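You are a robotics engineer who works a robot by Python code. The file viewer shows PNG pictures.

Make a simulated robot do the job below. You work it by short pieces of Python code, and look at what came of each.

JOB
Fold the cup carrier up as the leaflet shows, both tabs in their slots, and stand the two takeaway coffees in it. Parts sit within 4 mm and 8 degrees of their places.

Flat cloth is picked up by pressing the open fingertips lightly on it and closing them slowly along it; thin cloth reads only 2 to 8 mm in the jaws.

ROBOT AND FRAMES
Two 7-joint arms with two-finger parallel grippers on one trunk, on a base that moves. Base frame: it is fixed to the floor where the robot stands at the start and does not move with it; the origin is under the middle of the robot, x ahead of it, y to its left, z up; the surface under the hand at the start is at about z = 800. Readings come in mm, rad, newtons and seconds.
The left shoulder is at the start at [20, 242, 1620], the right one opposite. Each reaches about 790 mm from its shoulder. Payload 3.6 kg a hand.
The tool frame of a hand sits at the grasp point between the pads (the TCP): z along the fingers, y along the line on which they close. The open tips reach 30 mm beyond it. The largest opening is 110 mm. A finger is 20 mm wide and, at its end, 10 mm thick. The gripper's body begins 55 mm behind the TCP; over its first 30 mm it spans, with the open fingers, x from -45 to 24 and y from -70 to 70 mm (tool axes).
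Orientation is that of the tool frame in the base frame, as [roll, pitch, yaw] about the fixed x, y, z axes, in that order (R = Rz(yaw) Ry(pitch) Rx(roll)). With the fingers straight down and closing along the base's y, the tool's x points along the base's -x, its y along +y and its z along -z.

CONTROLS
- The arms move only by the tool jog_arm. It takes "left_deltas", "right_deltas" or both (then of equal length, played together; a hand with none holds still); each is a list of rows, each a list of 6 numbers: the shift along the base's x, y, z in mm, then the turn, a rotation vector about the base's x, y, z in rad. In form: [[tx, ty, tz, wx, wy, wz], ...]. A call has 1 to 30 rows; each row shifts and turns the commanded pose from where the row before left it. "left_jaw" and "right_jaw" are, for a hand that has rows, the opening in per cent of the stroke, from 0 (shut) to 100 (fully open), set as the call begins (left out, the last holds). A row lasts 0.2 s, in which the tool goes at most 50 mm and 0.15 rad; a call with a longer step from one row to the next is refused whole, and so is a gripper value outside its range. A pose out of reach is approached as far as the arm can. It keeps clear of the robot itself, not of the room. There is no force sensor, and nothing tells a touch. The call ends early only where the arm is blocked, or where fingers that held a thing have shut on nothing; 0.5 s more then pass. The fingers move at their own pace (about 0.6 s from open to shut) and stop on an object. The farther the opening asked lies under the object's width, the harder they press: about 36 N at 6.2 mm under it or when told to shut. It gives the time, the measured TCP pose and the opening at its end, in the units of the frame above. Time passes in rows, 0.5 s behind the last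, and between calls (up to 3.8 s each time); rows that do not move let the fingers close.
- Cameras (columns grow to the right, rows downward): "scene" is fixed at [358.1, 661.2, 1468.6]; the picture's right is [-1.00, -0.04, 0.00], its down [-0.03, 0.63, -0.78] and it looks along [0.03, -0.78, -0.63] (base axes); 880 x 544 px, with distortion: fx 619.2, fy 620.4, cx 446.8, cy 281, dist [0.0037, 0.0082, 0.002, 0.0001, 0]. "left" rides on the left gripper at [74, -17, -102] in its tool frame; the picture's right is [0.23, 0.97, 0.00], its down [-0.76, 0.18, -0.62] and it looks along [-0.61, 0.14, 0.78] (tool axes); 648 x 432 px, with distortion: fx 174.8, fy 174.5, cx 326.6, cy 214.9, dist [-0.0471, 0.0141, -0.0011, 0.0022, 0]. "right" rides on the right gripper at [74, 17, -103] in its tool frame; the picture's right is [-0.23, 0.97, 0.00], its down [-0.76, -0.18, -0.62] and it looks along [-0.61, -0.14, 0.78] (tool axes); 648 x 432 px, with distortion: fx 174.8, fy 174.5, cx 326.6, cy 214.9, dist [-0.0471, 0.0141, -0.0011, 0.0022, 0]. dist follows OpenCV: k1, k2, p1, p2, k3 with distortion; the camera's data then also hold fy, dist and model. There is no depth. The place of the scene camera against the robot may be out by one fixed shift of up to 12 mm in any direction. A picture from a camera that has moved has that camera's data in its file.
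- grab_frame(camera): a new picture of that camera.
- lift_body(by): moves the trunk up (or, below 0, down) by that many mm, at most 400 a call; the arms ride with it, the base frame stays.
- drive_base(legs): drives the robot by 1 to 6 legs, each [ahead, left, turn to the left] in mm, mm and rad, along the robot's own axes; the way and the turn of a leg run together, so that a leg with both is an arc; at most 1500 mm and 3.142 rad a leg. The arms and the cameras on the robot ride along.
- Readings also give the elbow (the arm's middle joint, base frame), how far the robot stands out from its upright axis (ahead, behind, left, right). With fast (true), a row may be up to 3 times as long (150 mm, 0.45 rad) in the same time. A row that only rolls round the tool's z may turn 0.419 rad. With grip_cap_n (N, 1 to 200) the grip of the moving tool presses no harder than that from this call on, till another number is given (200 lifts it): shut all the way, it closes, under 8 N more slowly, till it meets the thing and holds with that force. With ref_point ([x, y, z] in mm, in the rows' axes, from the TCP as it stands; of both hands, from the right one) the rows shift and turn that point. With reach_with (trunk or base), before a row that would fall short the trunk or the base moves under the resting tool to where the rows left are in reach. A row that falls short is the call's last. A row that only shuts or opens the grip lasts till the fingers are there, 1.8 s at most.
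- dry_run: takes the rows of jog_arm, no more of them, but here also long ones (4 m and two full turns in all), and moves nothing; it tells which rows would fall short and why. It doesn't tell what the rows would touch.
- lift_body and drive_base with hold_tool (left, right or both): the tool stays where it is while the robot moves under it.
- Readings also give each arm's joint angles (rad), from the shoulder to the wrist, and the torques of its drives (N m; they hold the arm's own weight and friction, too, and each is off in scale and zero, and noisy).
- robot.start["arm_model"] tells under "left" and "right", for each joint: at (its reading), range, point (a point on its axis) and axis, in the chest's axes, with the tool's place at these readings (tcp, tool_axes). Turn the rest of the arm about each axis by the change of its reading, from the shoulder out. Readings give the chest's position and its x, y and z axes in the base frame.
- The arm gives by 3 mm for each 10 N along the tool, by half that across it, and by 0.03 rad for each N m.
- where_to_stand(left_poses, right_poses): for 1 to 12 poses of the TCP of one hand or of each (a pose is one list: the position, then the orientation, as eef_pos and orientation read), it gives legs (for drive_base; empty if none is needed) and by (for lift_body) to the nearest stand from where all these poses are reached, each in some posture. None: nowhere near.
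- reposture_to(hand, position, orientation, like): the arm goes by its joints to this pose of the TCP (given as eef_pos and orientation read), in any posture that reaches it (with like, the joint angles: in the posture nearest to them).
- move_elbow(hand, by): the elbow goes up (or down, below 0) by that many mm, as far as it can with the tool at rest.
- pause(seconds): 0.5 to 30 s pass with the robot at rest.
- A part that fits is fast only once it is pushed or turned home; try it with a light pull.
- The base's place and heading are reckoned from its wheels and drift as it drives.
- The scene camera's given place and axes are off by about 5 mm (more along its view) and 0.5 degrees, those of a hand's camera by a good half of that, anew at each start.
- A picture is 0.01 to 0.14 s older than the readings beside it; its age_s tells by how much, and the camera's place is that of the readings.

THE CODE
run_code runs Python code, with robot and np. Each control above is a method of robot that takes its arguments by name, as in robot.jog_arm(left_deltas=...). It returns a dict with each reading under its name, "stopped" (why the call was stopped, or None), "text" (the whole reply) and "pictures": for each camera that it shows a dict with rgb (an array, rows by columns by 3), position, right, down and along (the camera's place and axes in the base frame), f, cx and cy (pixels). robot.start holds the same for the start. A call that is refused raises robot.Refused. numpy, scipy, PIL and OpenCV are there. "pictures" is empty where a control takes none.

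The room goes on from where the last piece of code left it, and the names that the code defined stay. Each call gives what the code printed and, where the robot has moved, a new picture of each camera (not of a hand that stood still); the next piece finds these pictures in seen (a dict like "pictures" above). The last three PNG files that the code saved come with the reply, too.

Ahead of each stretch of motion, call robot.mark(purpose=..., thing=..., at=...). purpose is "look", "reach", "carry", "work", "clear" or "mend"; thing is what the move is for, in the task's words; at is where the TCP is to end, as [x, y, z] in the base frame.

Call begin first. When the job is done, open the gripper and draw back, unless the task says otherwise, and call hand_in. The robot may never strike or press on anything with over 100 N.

Request:
begin()

```text
The code runs in /workdir/runs/start0.
clock: 0.0
left_eef_pos: [402.5, 85.9, 1121.6]
left_orientation: [3.14, 0.0, -3.14]
left_gripper_width: 109.9
left_joint angles: [0.288, -0.122, -0.358, 1.29, 0.627, -1.955, 1.014]
left_joint torques: [11.74, -4.52, -0.07, 5.59, 0.0, 0.02, 0.04]
left_elbow: [132.0, 194.9, 1334.1]
right_eef_pos: [340.8, -232.9, 1125.2]
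right_orientation: [-3.141, 0.001, 3.141]
right_gripper_width: 109.7
right_joint angles: [0.002, -0.038, 0.007, 1.695, 0.677, -2.096, 0.703]
right_joint torques: [8.95, -1.02, 0.0, 5.82, 0.03, -0.04, -0.01]
right_elbow: [49.2, -228.5, 1306.1]
trunk travel left (down, up): [-733.0, 30.0]
robot x, y, heading: [-0.6, -3.3, 0.001]
stands out: [461.0, 270.0, 301.0, 303.0]
chest position: [0.7, -0.7, 1619.9]
chest axes: [[1.0, 0.0, -0.0005], [0.0, 1.0, 0.0], [0.0005, 0.0, 1.0]]
at 0 s; pictures: scene, right, left
```

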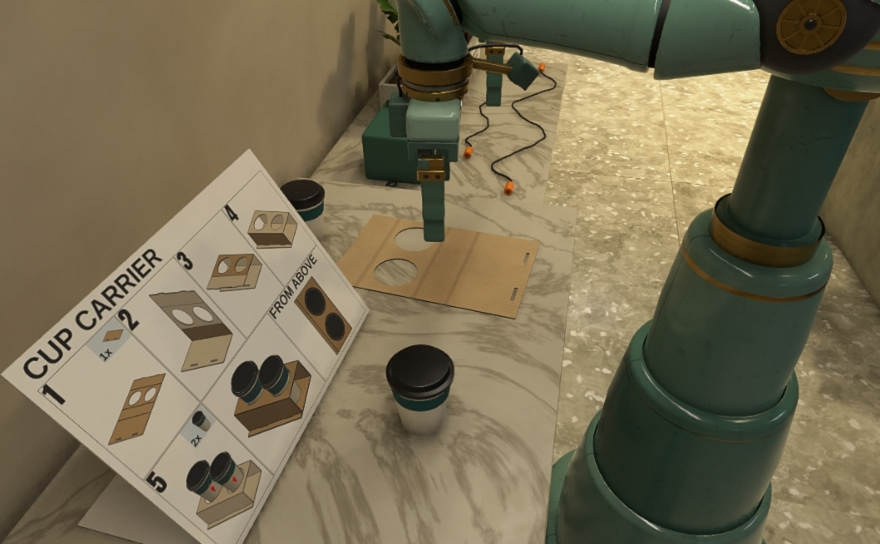

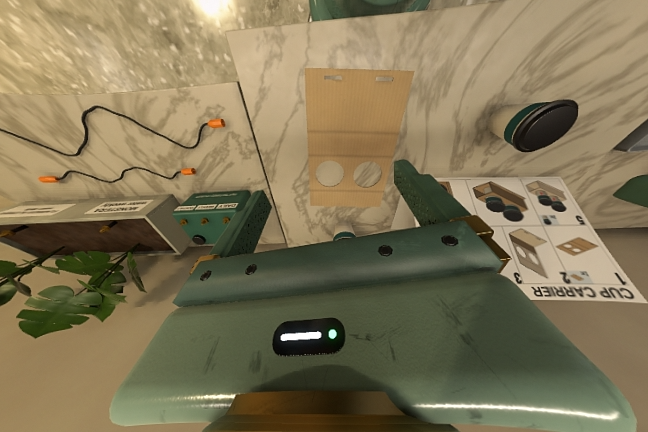

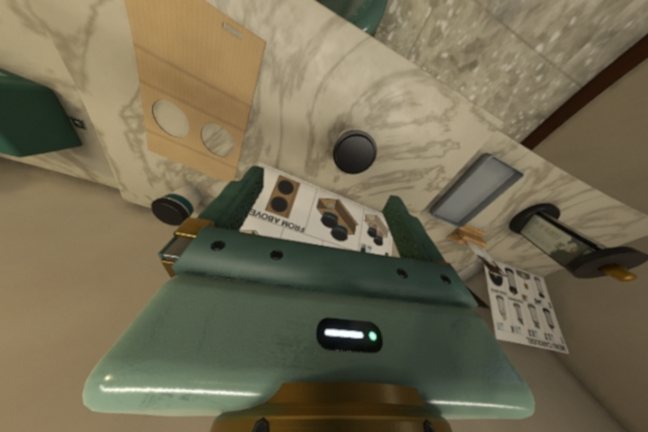

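```python
from PIL import Image
import cv2, os
print(robot.start.keys())
for k,v in robot.start['pictures'].items():
    print(k,{a:b for a,b in v.items() if a!='rgb'})
print(robot.start['arm_model'])
def crop(img,box,s,name):
    im=Image.fromarray(img).crop(box)
    im=im.resize((int(im.width*s),int(im.height*s)),Image.LANCZOS); im.save(name)
P=robot.start['pictures']
crop(P['scene']['rgb'],(0,140,380,544),3.5,'a.png')
crop(P['scene']['rgb'],(270,160,570,350),4.5,'b.png')
crop(P['right']['rgb'],(280,50,648,320),4,'c.png')
```

```text
dict_keys(['stopped', 'text', 'clock', 'left_eef_pos', 'left_orientation', 'left_gripper_width', 'left_joint angles', 'left_joint torques', 'left_elbow', 'right_eef_pos', 'right_orientation', 'right_gripper_width', 'right_joint angles', 'right_joint torques', 'right_elbow', 'trunk travel left (down, up)', 'robot x, y, heading', 'stands out', 'chest position', 'chest axes', 'pictures', 'arm_model'])
scene {'position': array([ 358.1,  661.2, 1468.6]), 'right': array([-0.999 , -0.0449,  0.    ]), 'down': array([-0.0283,  0.6301, -0.776 ]), 'along': array([ 0.0348, -0.7752, -0.6307]), 'f': 619.2, 'cx': 446.8, 'cy': 281.0, 'fy': 620.4, 'dist': array([0.0037, 0.0082, 0.002 , 0.0001, 0.    ]), 'model': 'radial', 'age_s': 0.12}
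right {'position': array([ 265.4, -217.1, 1228.4]), 'right': array([2.271e-01, 9.738e-01, 1.000e-04]), 'down': array([ 0.7625, -0.1778,  0.6221]), 'along': array([ 0.6058, -0.1412, -0.783 ]), 'f': 174.8, 'cx': 326.6, 'cy': 214.9, 'fy': 174.5, 'dist': array([-0.0471,  0.0141, -0.0011,  0.0022,  0.    ]), 'model': 'radial', 'age_s': 0.116}
left {'position': array([ 329.7,   69.8, 1224.3]), 'right': array([-0.2289,  0.9734, -0.0015]), 'down': array([0.7614, 0.18  , 0.6229]), 'along': array([ 0.6067,  0.1414, -0.7823]), 'f': 174.8, 'cx': 326.6, 'cy': 214.9, 'fy': 174.5, 'dist': array([-0.0471,  0.0141, -0.0011,  0.0022,  0.    ]), 'model': 'radial', 'age_s': 0.114}
{'left': {'at': [0.28746, -0.12287, -0.35727, 1.29032, 0.62727, -1.95529, 1.01491], 'range': [[-1.15192, 2.96706], [-0.40143, 2.56563], [-2.56563, 2.56563], [0.03491, 2.51327], [-2.86234, 2.86234], [-2.86234, 2.86234], [-3.00197, 3.00197]], 'point': [[19.5, 173.8, 0.2], [19.5, 241.8, 0.2], [45.9, 230.3, -88.8], [133.2, 193.4, -287.7], [219.6, 158.9, -314.0], [401.7, 87.0, -307.8], [401.7, 87.0, -362.8]], 'axis': [[0.0, -1.0, 0.0], [0.9589, 0.0, 0.2837], [-0.2816, 0.1225, 0.9517], [-0.368, -0.9298, 0.0108], [-0.9295, 0.3675, -0.0315], [-0.7358, -0.4571, 0.4998], [-0.0005, -0.0001, 1.0]], 'slides': [False, False, False, False, False, False, False], 'tcp': [401.8, 87.0, -497.8], 'tool_axes': [[-1.0, -0.0001, -0.0005], [-0.0001, 1.0, 0.0001], [0.0005, 0.0001, -1.0]]}, 'right': {'at': [0.00227, -0.03805, 0.00768, 1.69541, 0.67684, -2.09684, 0.70284], 'range': [[-1.15192, 2.96706], [-0.40143, 2.56563], [-2.56563, 2.56563], [0.03491, 2.51327], [-2.86234, 2.86234], [-2.86234, 2.86234], [-3.00197, 3.00197]], 'point': [[19.5, -173.6, 0.3], [19.5, -241.6, 0.3], [19.8, -238.1, -93.3], [49.5, -230.0, -311.4], [144.6, -230.1, -328.7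], [338.8, -232.5, -303.9], [338.8, -232.5, -358.9]], 'axis': [[0.0, -1.0, 0.0], [-1.0, 0.0, -0.0025], [0.0025, 0.038, -0.9993], [-0.0076, -0.9992, -0.0381], [0.9919, -0.0124, 0.1264], [0.5598, -0.6607, -0.5001], [0.0001, 0.0, -1.0]], 'slides': [False, False, False, False, False, False, False], 'tcp': [338.9, -232.5, -493.9], 'tool_axes': [[-1.0, 0.0, -0.0001], [0.0, 1.0, 0.0], [0.0001, 0.0, -1.0]]}}
at 0 s; pictures: a.png, b.png, c.png
```

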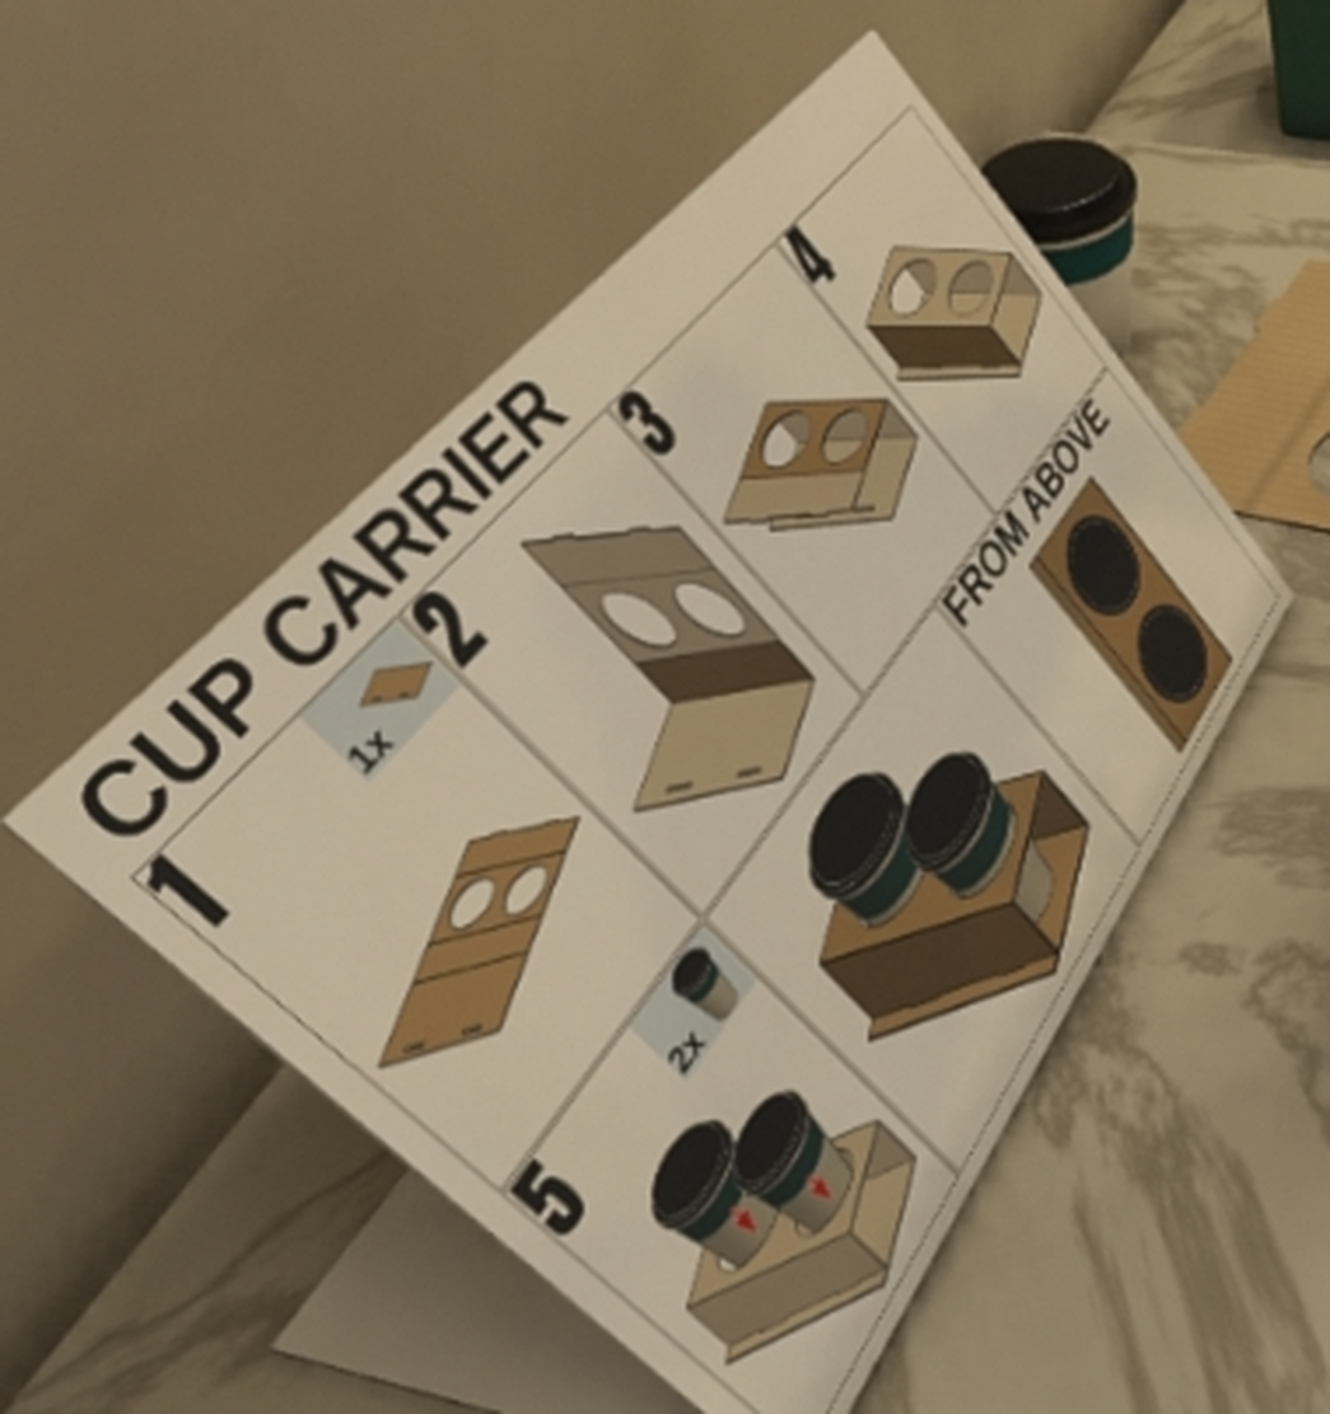

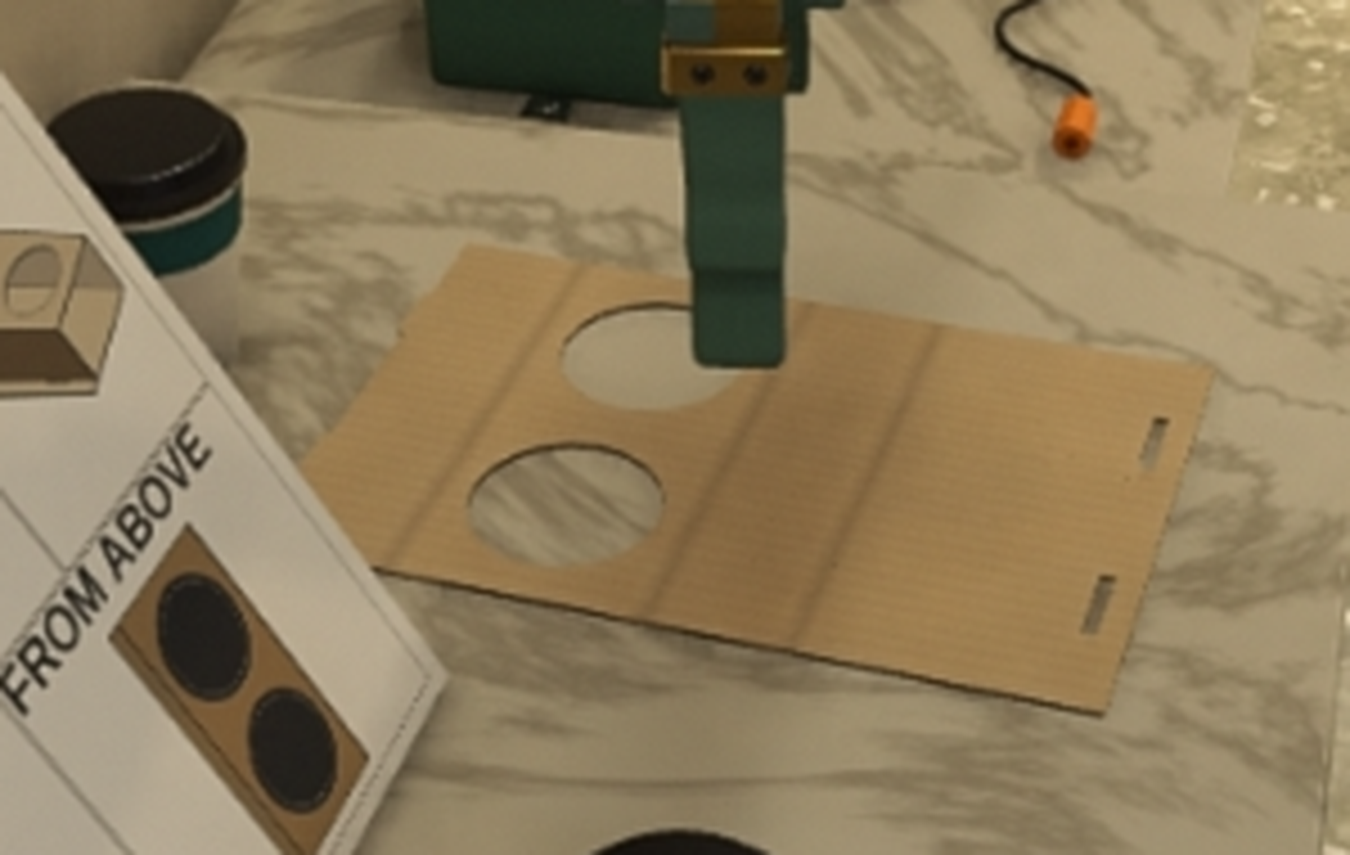

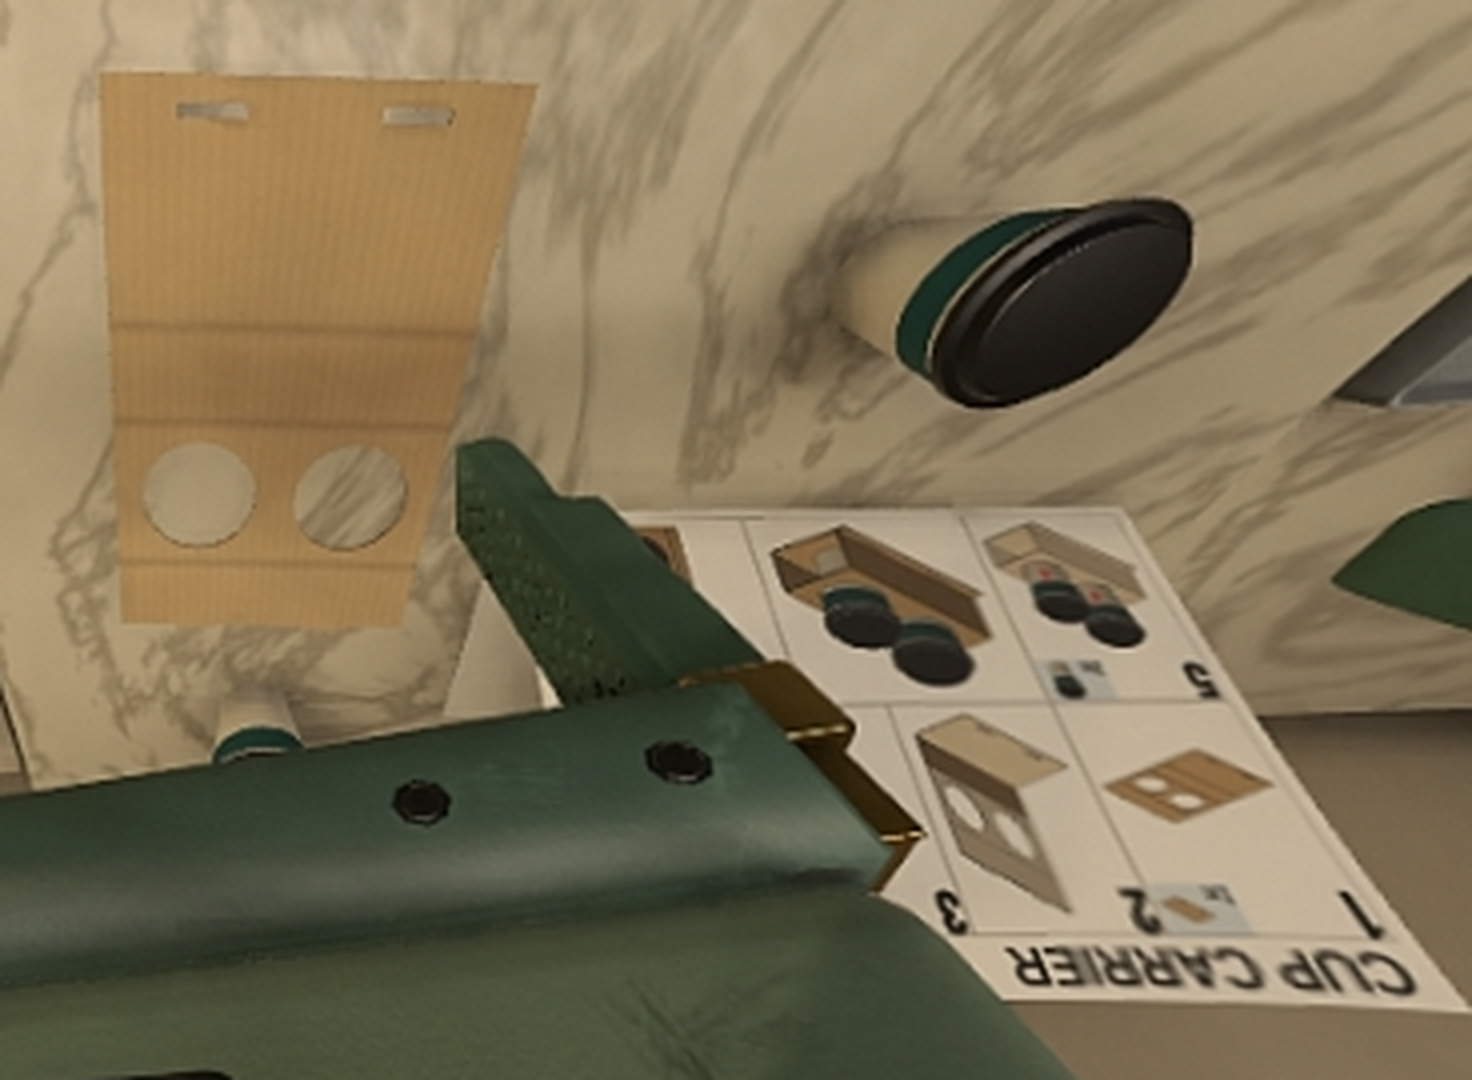

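```python
def K(c): return np.array([[c['f'],0,c['cx']],[0,c.get('fy',c['f']),c['cy']],[0,0,1.]])
def Rc(c): return np.array([c['right'],c['down'],c['along']],float)
def proj(c,pts):
    pts=np.atleast_2d(np.array(pts,float))
    q=(pts-c['position'])@Rc(c).T
    x=q[:,0]/q[:,2]; y=q[:,1]/q[:,2]
    k1,k2,p1,p2,k3=c['dist']; r2=x*x+y*y
    g=1+k1*r2+k2*r2**2+k3*r2**3
    xd=x*g+2*p1*x*y+p2*(r2+2*x*x); yd=y*g+p1*(r2+2*y*y)+2*p2*x*y
    uv=np.stack([c['f']*xd+c['cx'],c['fy']*yd+c['cy']],1)
    uv[q[:,2]<=1]=-1e4
    return uv
def ray(c,uv):
    uv=np.atleast_2d(np.array(uv,float))
    n=cv2.undistortPointsIter(uv.reshape(-1,1,2),K(c),np.array(c['dist'],float),None,None,(cv2.TERM_CRITERIA_COUNT|cv2.TERM_CRITERIA_EPS,100,1e-9)).reshape(-1,2)
    d=np.c_[n,np.ones(len(n))]@Rc(c)
    return d/np.linalg.norm(d,axis=1)[:,None]
def onz(c,uv,z=800):
    d=ray(c,uv); t=(z-c['position'][2])/d[:,2]
    return c['position']+d*t[:,None]
def tri(obs):
    A=np.zeros((3,3));b=np.zeros(3)
    for c,uv in obs:
        d=ray(c,uv)[0];M=np.eye(3)-np.outer(d,d);A+=M;b+=M@c['position']
    p=np.linalg.solve(A,b)
    res=[np.linalg.norm(np.cross(p-c['position'],ray(c,uv)[0])) for c,uv in obs]
    return p.round(1),np.round(res,1)
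def ortho(c,x0,x1,y0,y1,z=800,s=2,name=None,grid=50):
    # up=+x, left=+y
    xs=np.arange(x1,x0,-1/s);ys=np.arange(y1,y0,-1/s)
    X,Y=np.meshgrid(xs,ys,indexing='ij')
    uv=proj(c,np.c_[X.ravel(),Y.ravel(),np.full(X.size,z)]).astype(np.float32)
    im=cv2.remap(c['rgb'],uv[:,0].reshape(X.shape),uv[:,1].reshape(X.shape),cv2.INTER_CUBIC)
    if grid:
        for x in range(int(np.ceil(x0/grid))*grid,int(x1),grid):
            r=int((x1-x)*s);cv2.line(im,(0,r),(12,r),(0,0,255),1);cv2.putText(im,str(x),(14,r+4),0,0.4,(0,0,255),1)
            for y in range(int(np.ceil(y0/grid))*grid,int(y1),grid):
                cv2.drawMarker(im,(int((y1-y)*s),r),(0,0,255),cv2.MARKER_CROSS,6,1)
        for y in range(int(np.ceil(y0/grid))*grid,int(y1),grid):
            q=int((y1-y)*s);cv2.line(im,(q,0),(q,12),(0,0,255),1);cv2.putText(im,str(y),(q-15,24),0,0.4,(0,0,255),1)
    if name: Image.fromarray(im).save(name)
    return im
S,Rr,L=P['scene'],P['right'],P['left']
ims=[ortho(c,130,730,-400,-0,802,1.5) for c in (S,Rr,L)]
Image.fromarray(np.hstack(ims)).save('a.png')
src=np.float32([[2,374],[249,149],[369,312],[221,573]]) 
# inner frame corners
src=np.float32([[135/3.5,877/3.5+140],[911/3.5,106/3.5+140],[1280/3.5,597/3.5+140],[957/3.5,1172/3.5+140]])
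dst=np.float32([[50,150],[1550,150],[1550,1050],[550,1050]])
H=cv2.getPerspectiveTransform(src,dst)
Image.fromarray(cv2.warpPerspective(S['rgb'],H,(1600,1100),flags=cv2.INTER_CUBIC)).save('b.png')
crop(L['rgb'],(100,0,420,260),4,'c.png')
```

```text
at 0 s; pictures: a.png, b.png, c.png
```

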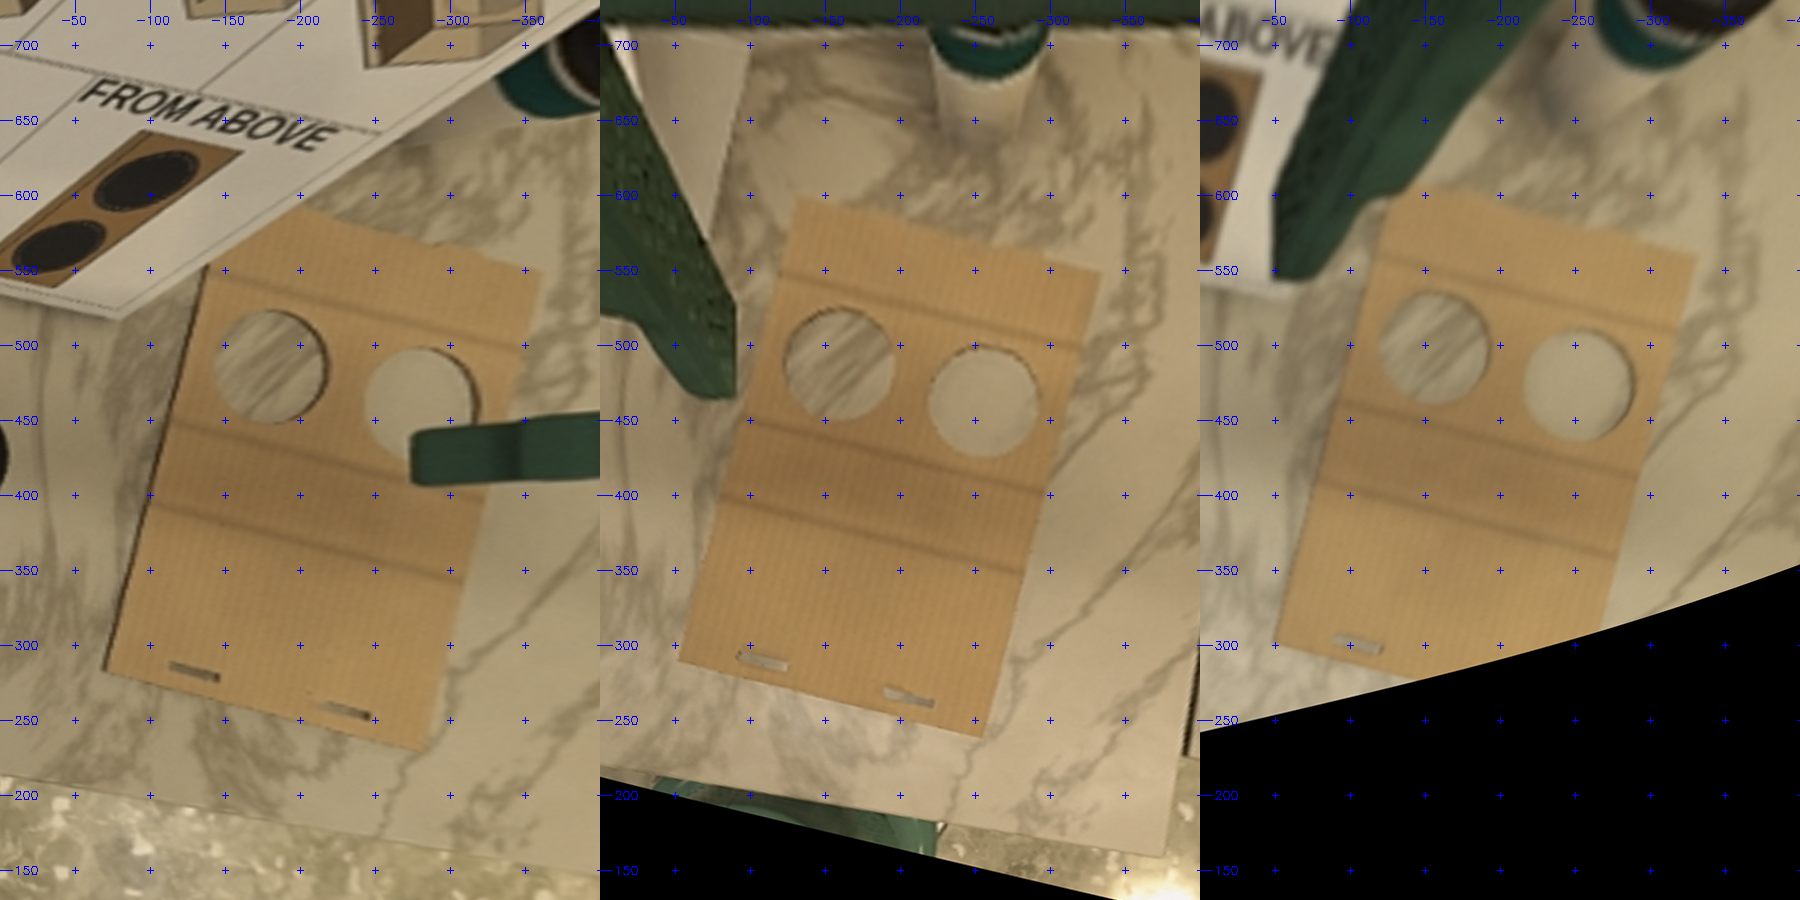

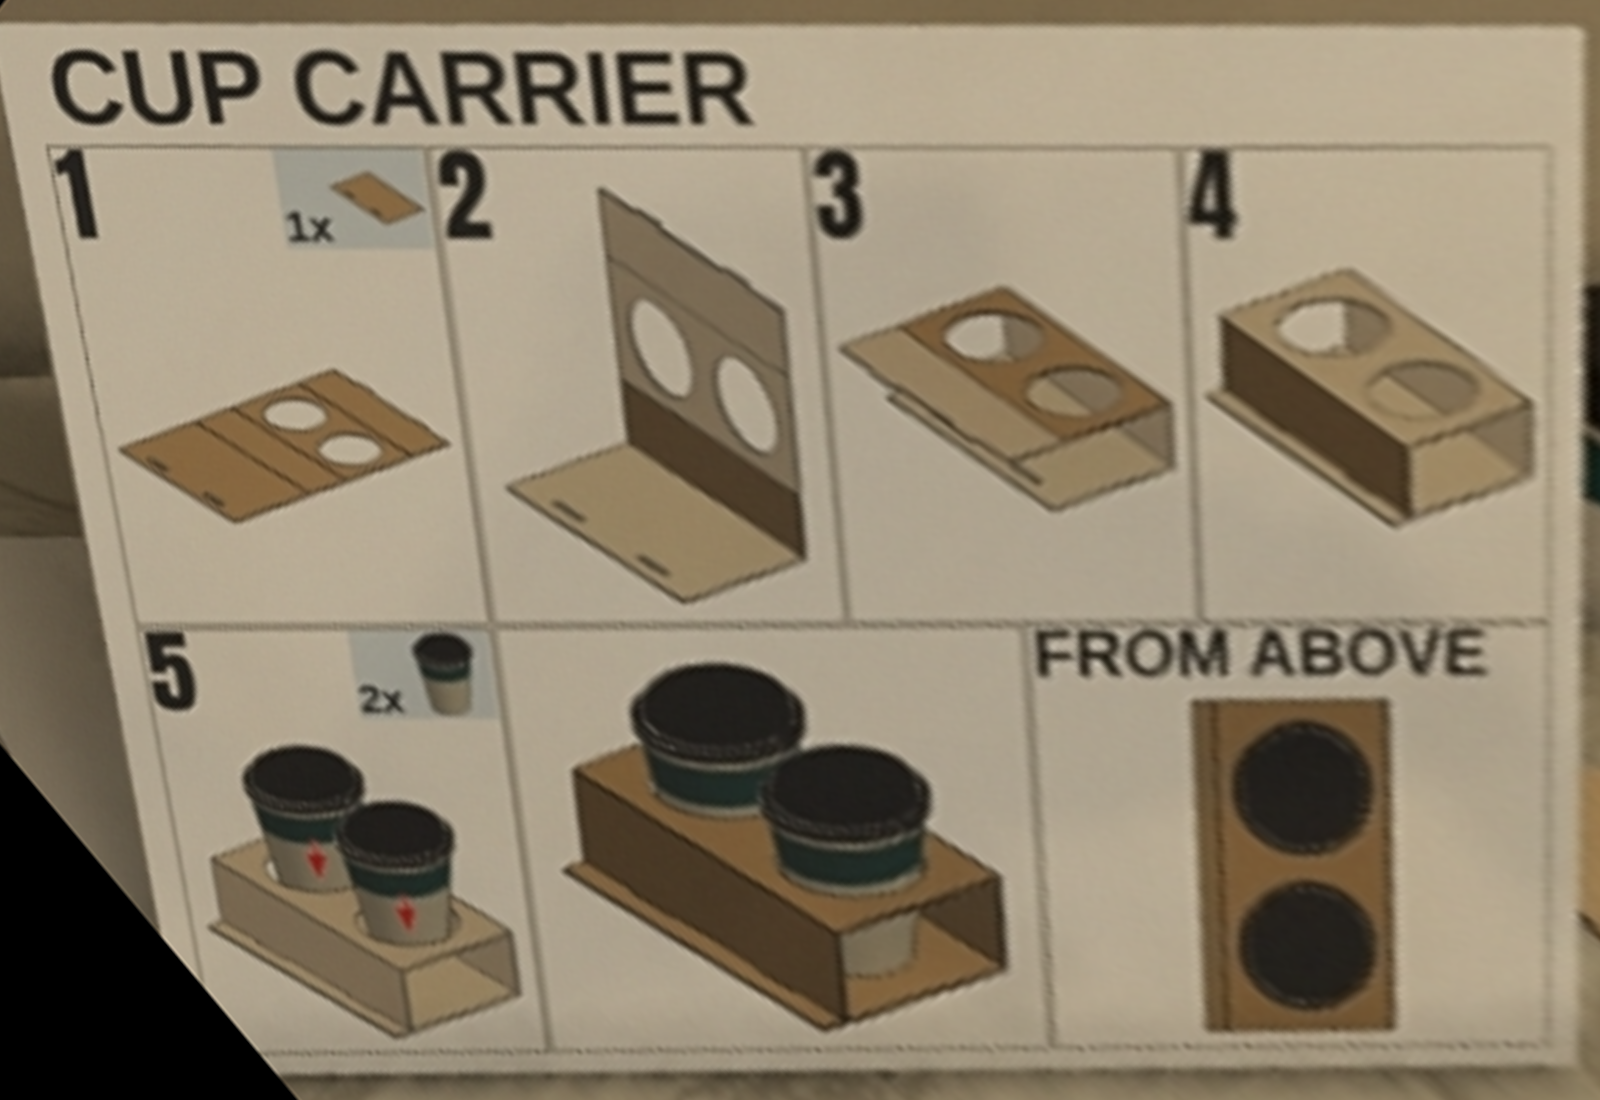

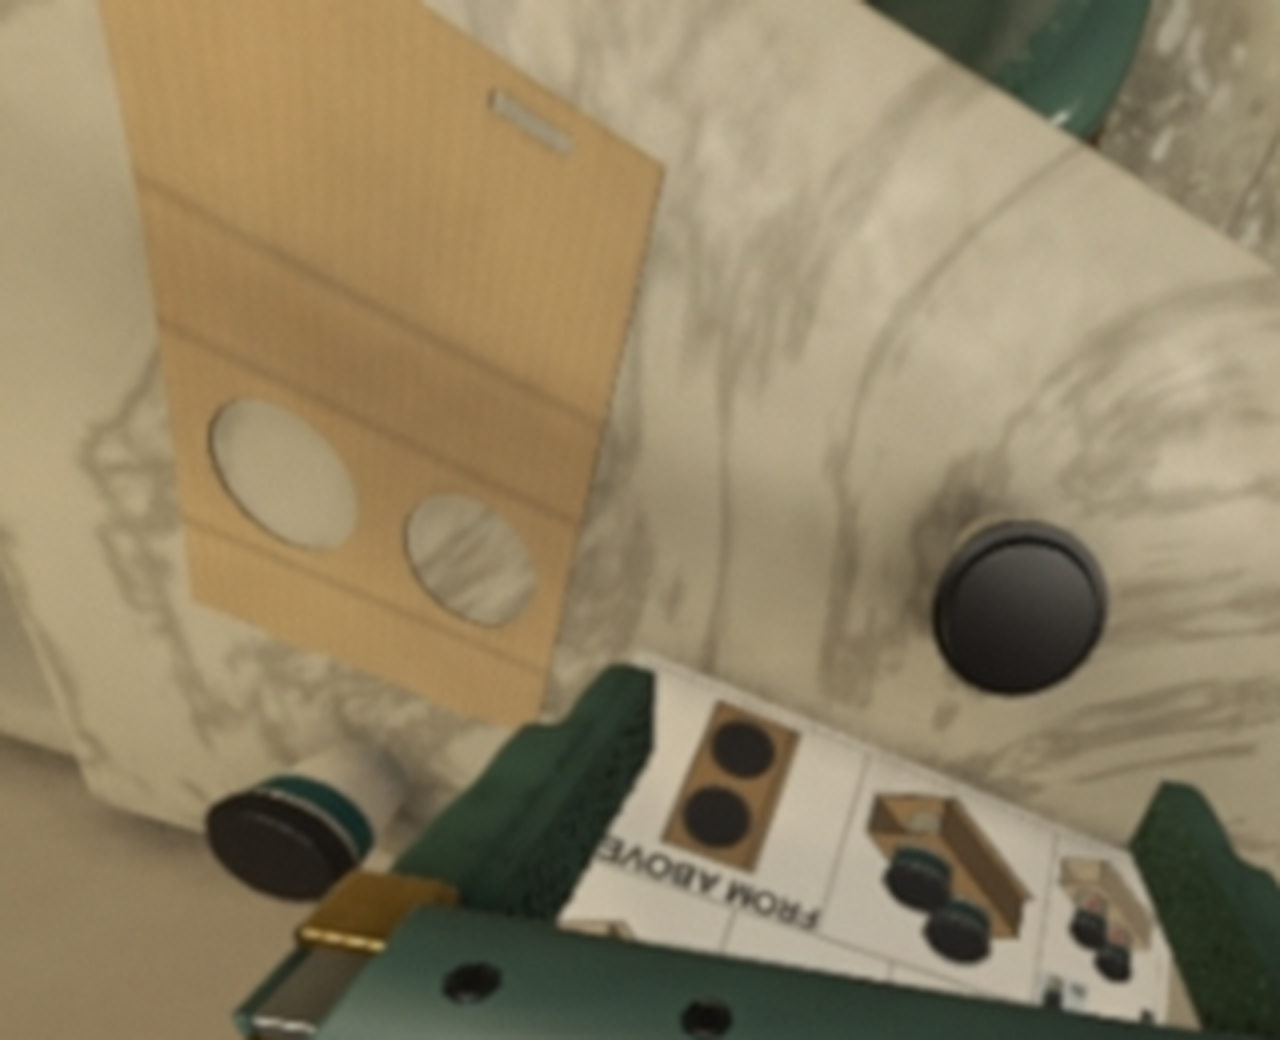

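```python
def grab(cam,n=1):
    acc=None
    for i in range(n):
        c=robot.grab_frame(camera=cam)['pictures'][cam]
        acc=c['rgb'].astype(float) if acc is None else acc+c['rgb']
    c=dict(c);c['rgb']=np.clip(acc/n+.5,0,255).astype(np.uint8);return c
S0,R0,L0=grab('scene',3),grab('right',3),grab('left',3)
r=robot.grab_frame(camera='right');print(r['text'],r.keys())
def zoom(c,box,s,name=None,step=10,pts=None,lines=None,gain=1):
    img=c['rgb'] if isinstance(c,dict) else c
    x0,y0,x1,y1=box
    im=cv2.resize(img[y0:y1,x0:x1],None,fx=s,fy=s,interpolation=cv2.INTER_CUBIC)
    im=np.clip(im*float(gain),0,255).astype(np.uint8)
    f=lambda u,v:(int(round((u-x0+.5)*s-.5)),int(round((v-y0+.5)*s-.5)))
    for u in range(-(-x0//step)*step,x1,step):
        q=f(u,0)[0];cv2.line(im,(q,0),(q,8),(0,0,255),1);cv2.putText(im,str(u),(q-12,20),0,0.38,(0,0,255),1)
    for v in range(-(-y0//step)*step,y1,step):
        q=f(0,v)[1];cv2.line(im,(0,q),(8,q),(0,0,255),1);cv2.putText(im,str(v),(10,q+4),0,0.38,(0,0,255),1)
    if pts is not None:
        for u,v in proj(c,pts): cv2.drawMarker(im,f(u,v),(255,0,0),cv2.MARKER_CROSS,9,1)
    if lines is not None:
        for ln in lines:
            ln=np.array(ln,float)
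            dense=np.vstack([np.linspace(a,b,8) for a,b in zip(ln[:-1],ln[1:])])
            uv=proj(c,dense)
            for a,b in zip(uv[:-1],uv[1:]):
                if max(abs(a).max(),abs(b).max())<1500: cv2.line(im,f(*a),f(*b),(255,0,0),1,cv2.LINE_AA)
    if name: Image.fromarray(im).save(name)
    return im
zoom(S0,(325,200,555,330),7,'a.png')
zoom(R0,(295,58,425,245),8,'b.png')
zoom(S0,(340,0,580,250),5,'c.png',gain=1.5)
```

```text
taken dict_keys(['stopped', 'text', 'taken', 'pictures'])
at 0 s; pictures: a.png, b.png, c.png
```

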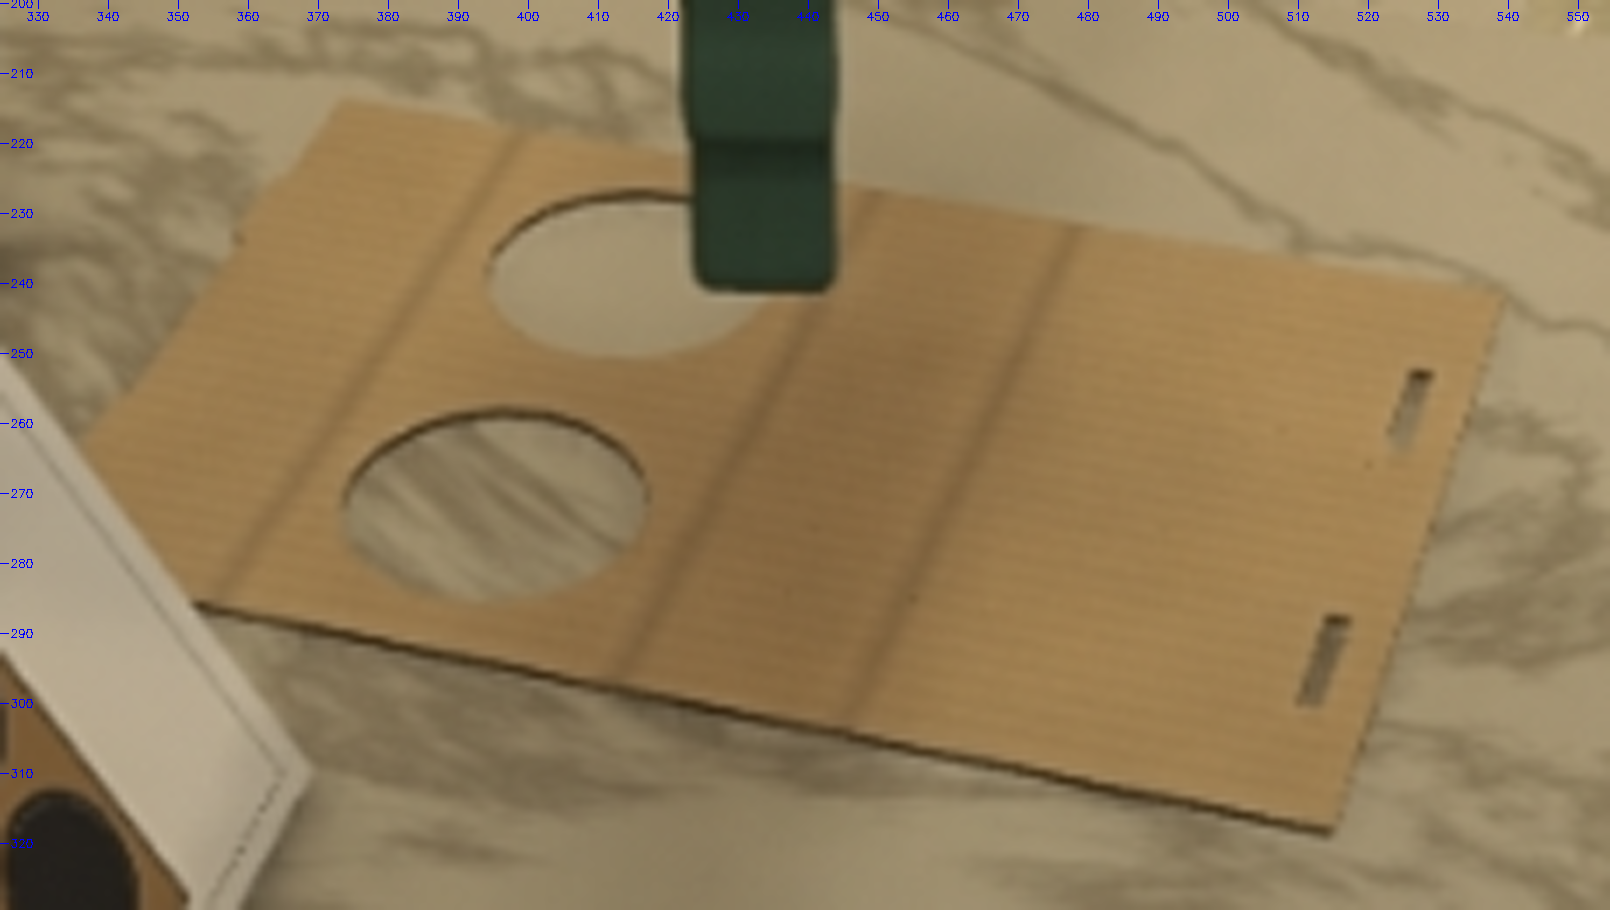

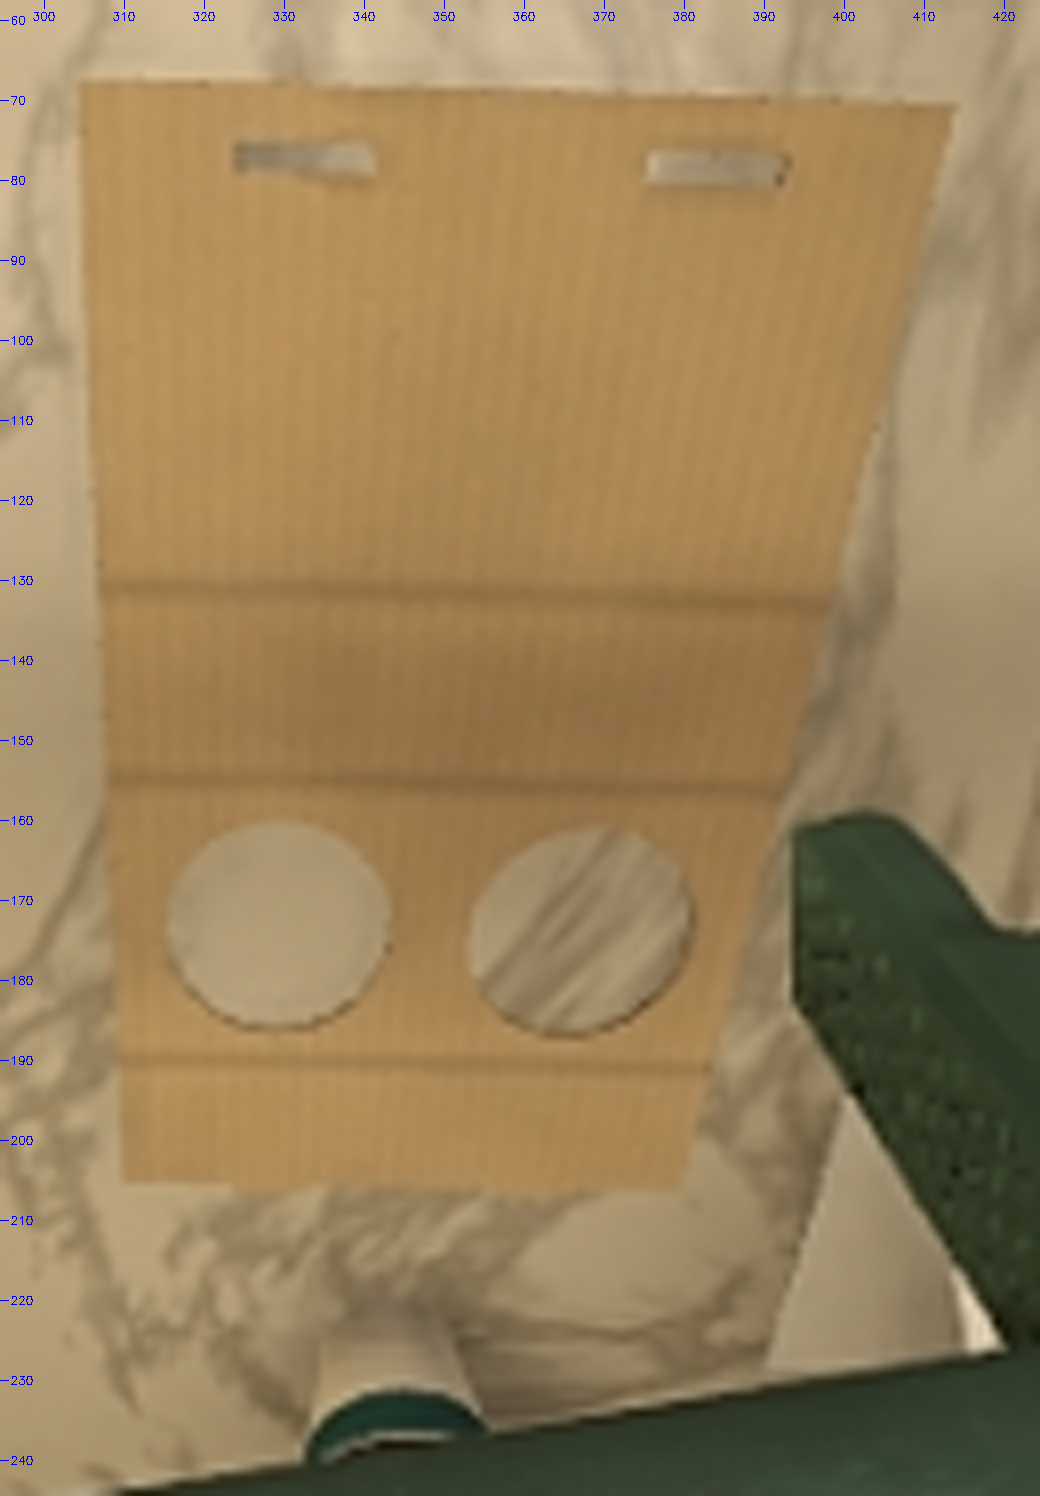

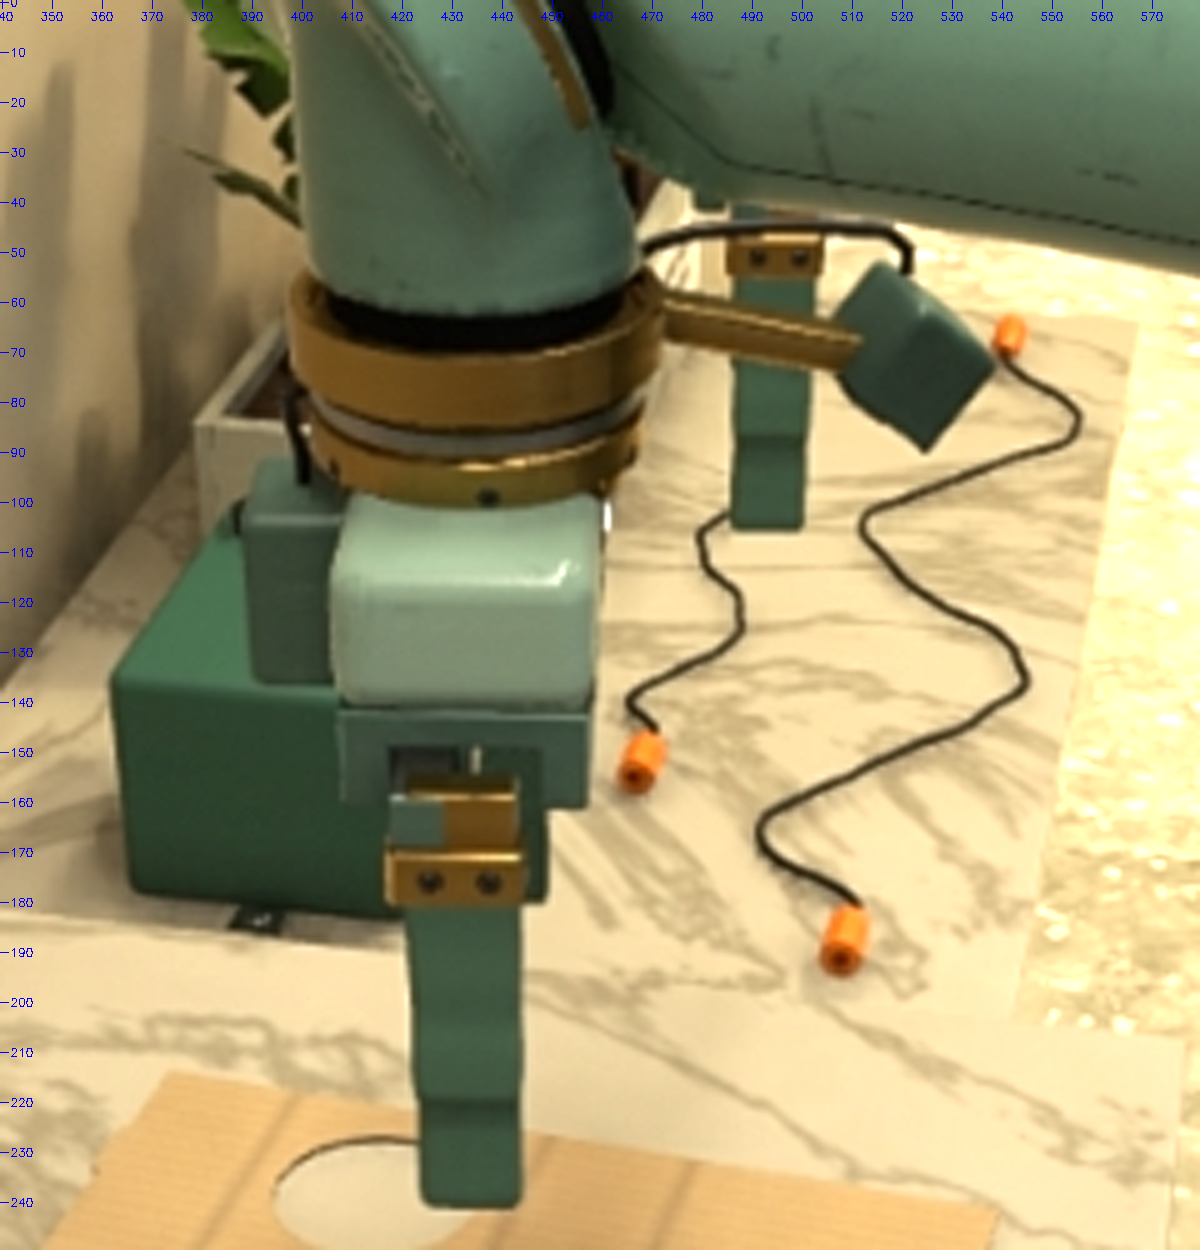

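```python
zoom(L0,(115,0,280,240),6,'a.png')
im1=zoom(S0,(375,335,465,445),8);im2=zoom(S0,(265,165,355,275),8)
Image.fromarray(np.hstack([im1,im2])).save('b.png')
zoom(R0,(140,70,320,290),5,'c.png',gain=1.4)
print(proj(S0,[[402.5,151,1091.6],[340.8,-168,1095.2]]))
```

```text
[[425.88437201 251.5139737 ]
 [485.2350977  117.05877286]]
at 0 s; pictures: a.png, b.png, c.png
```

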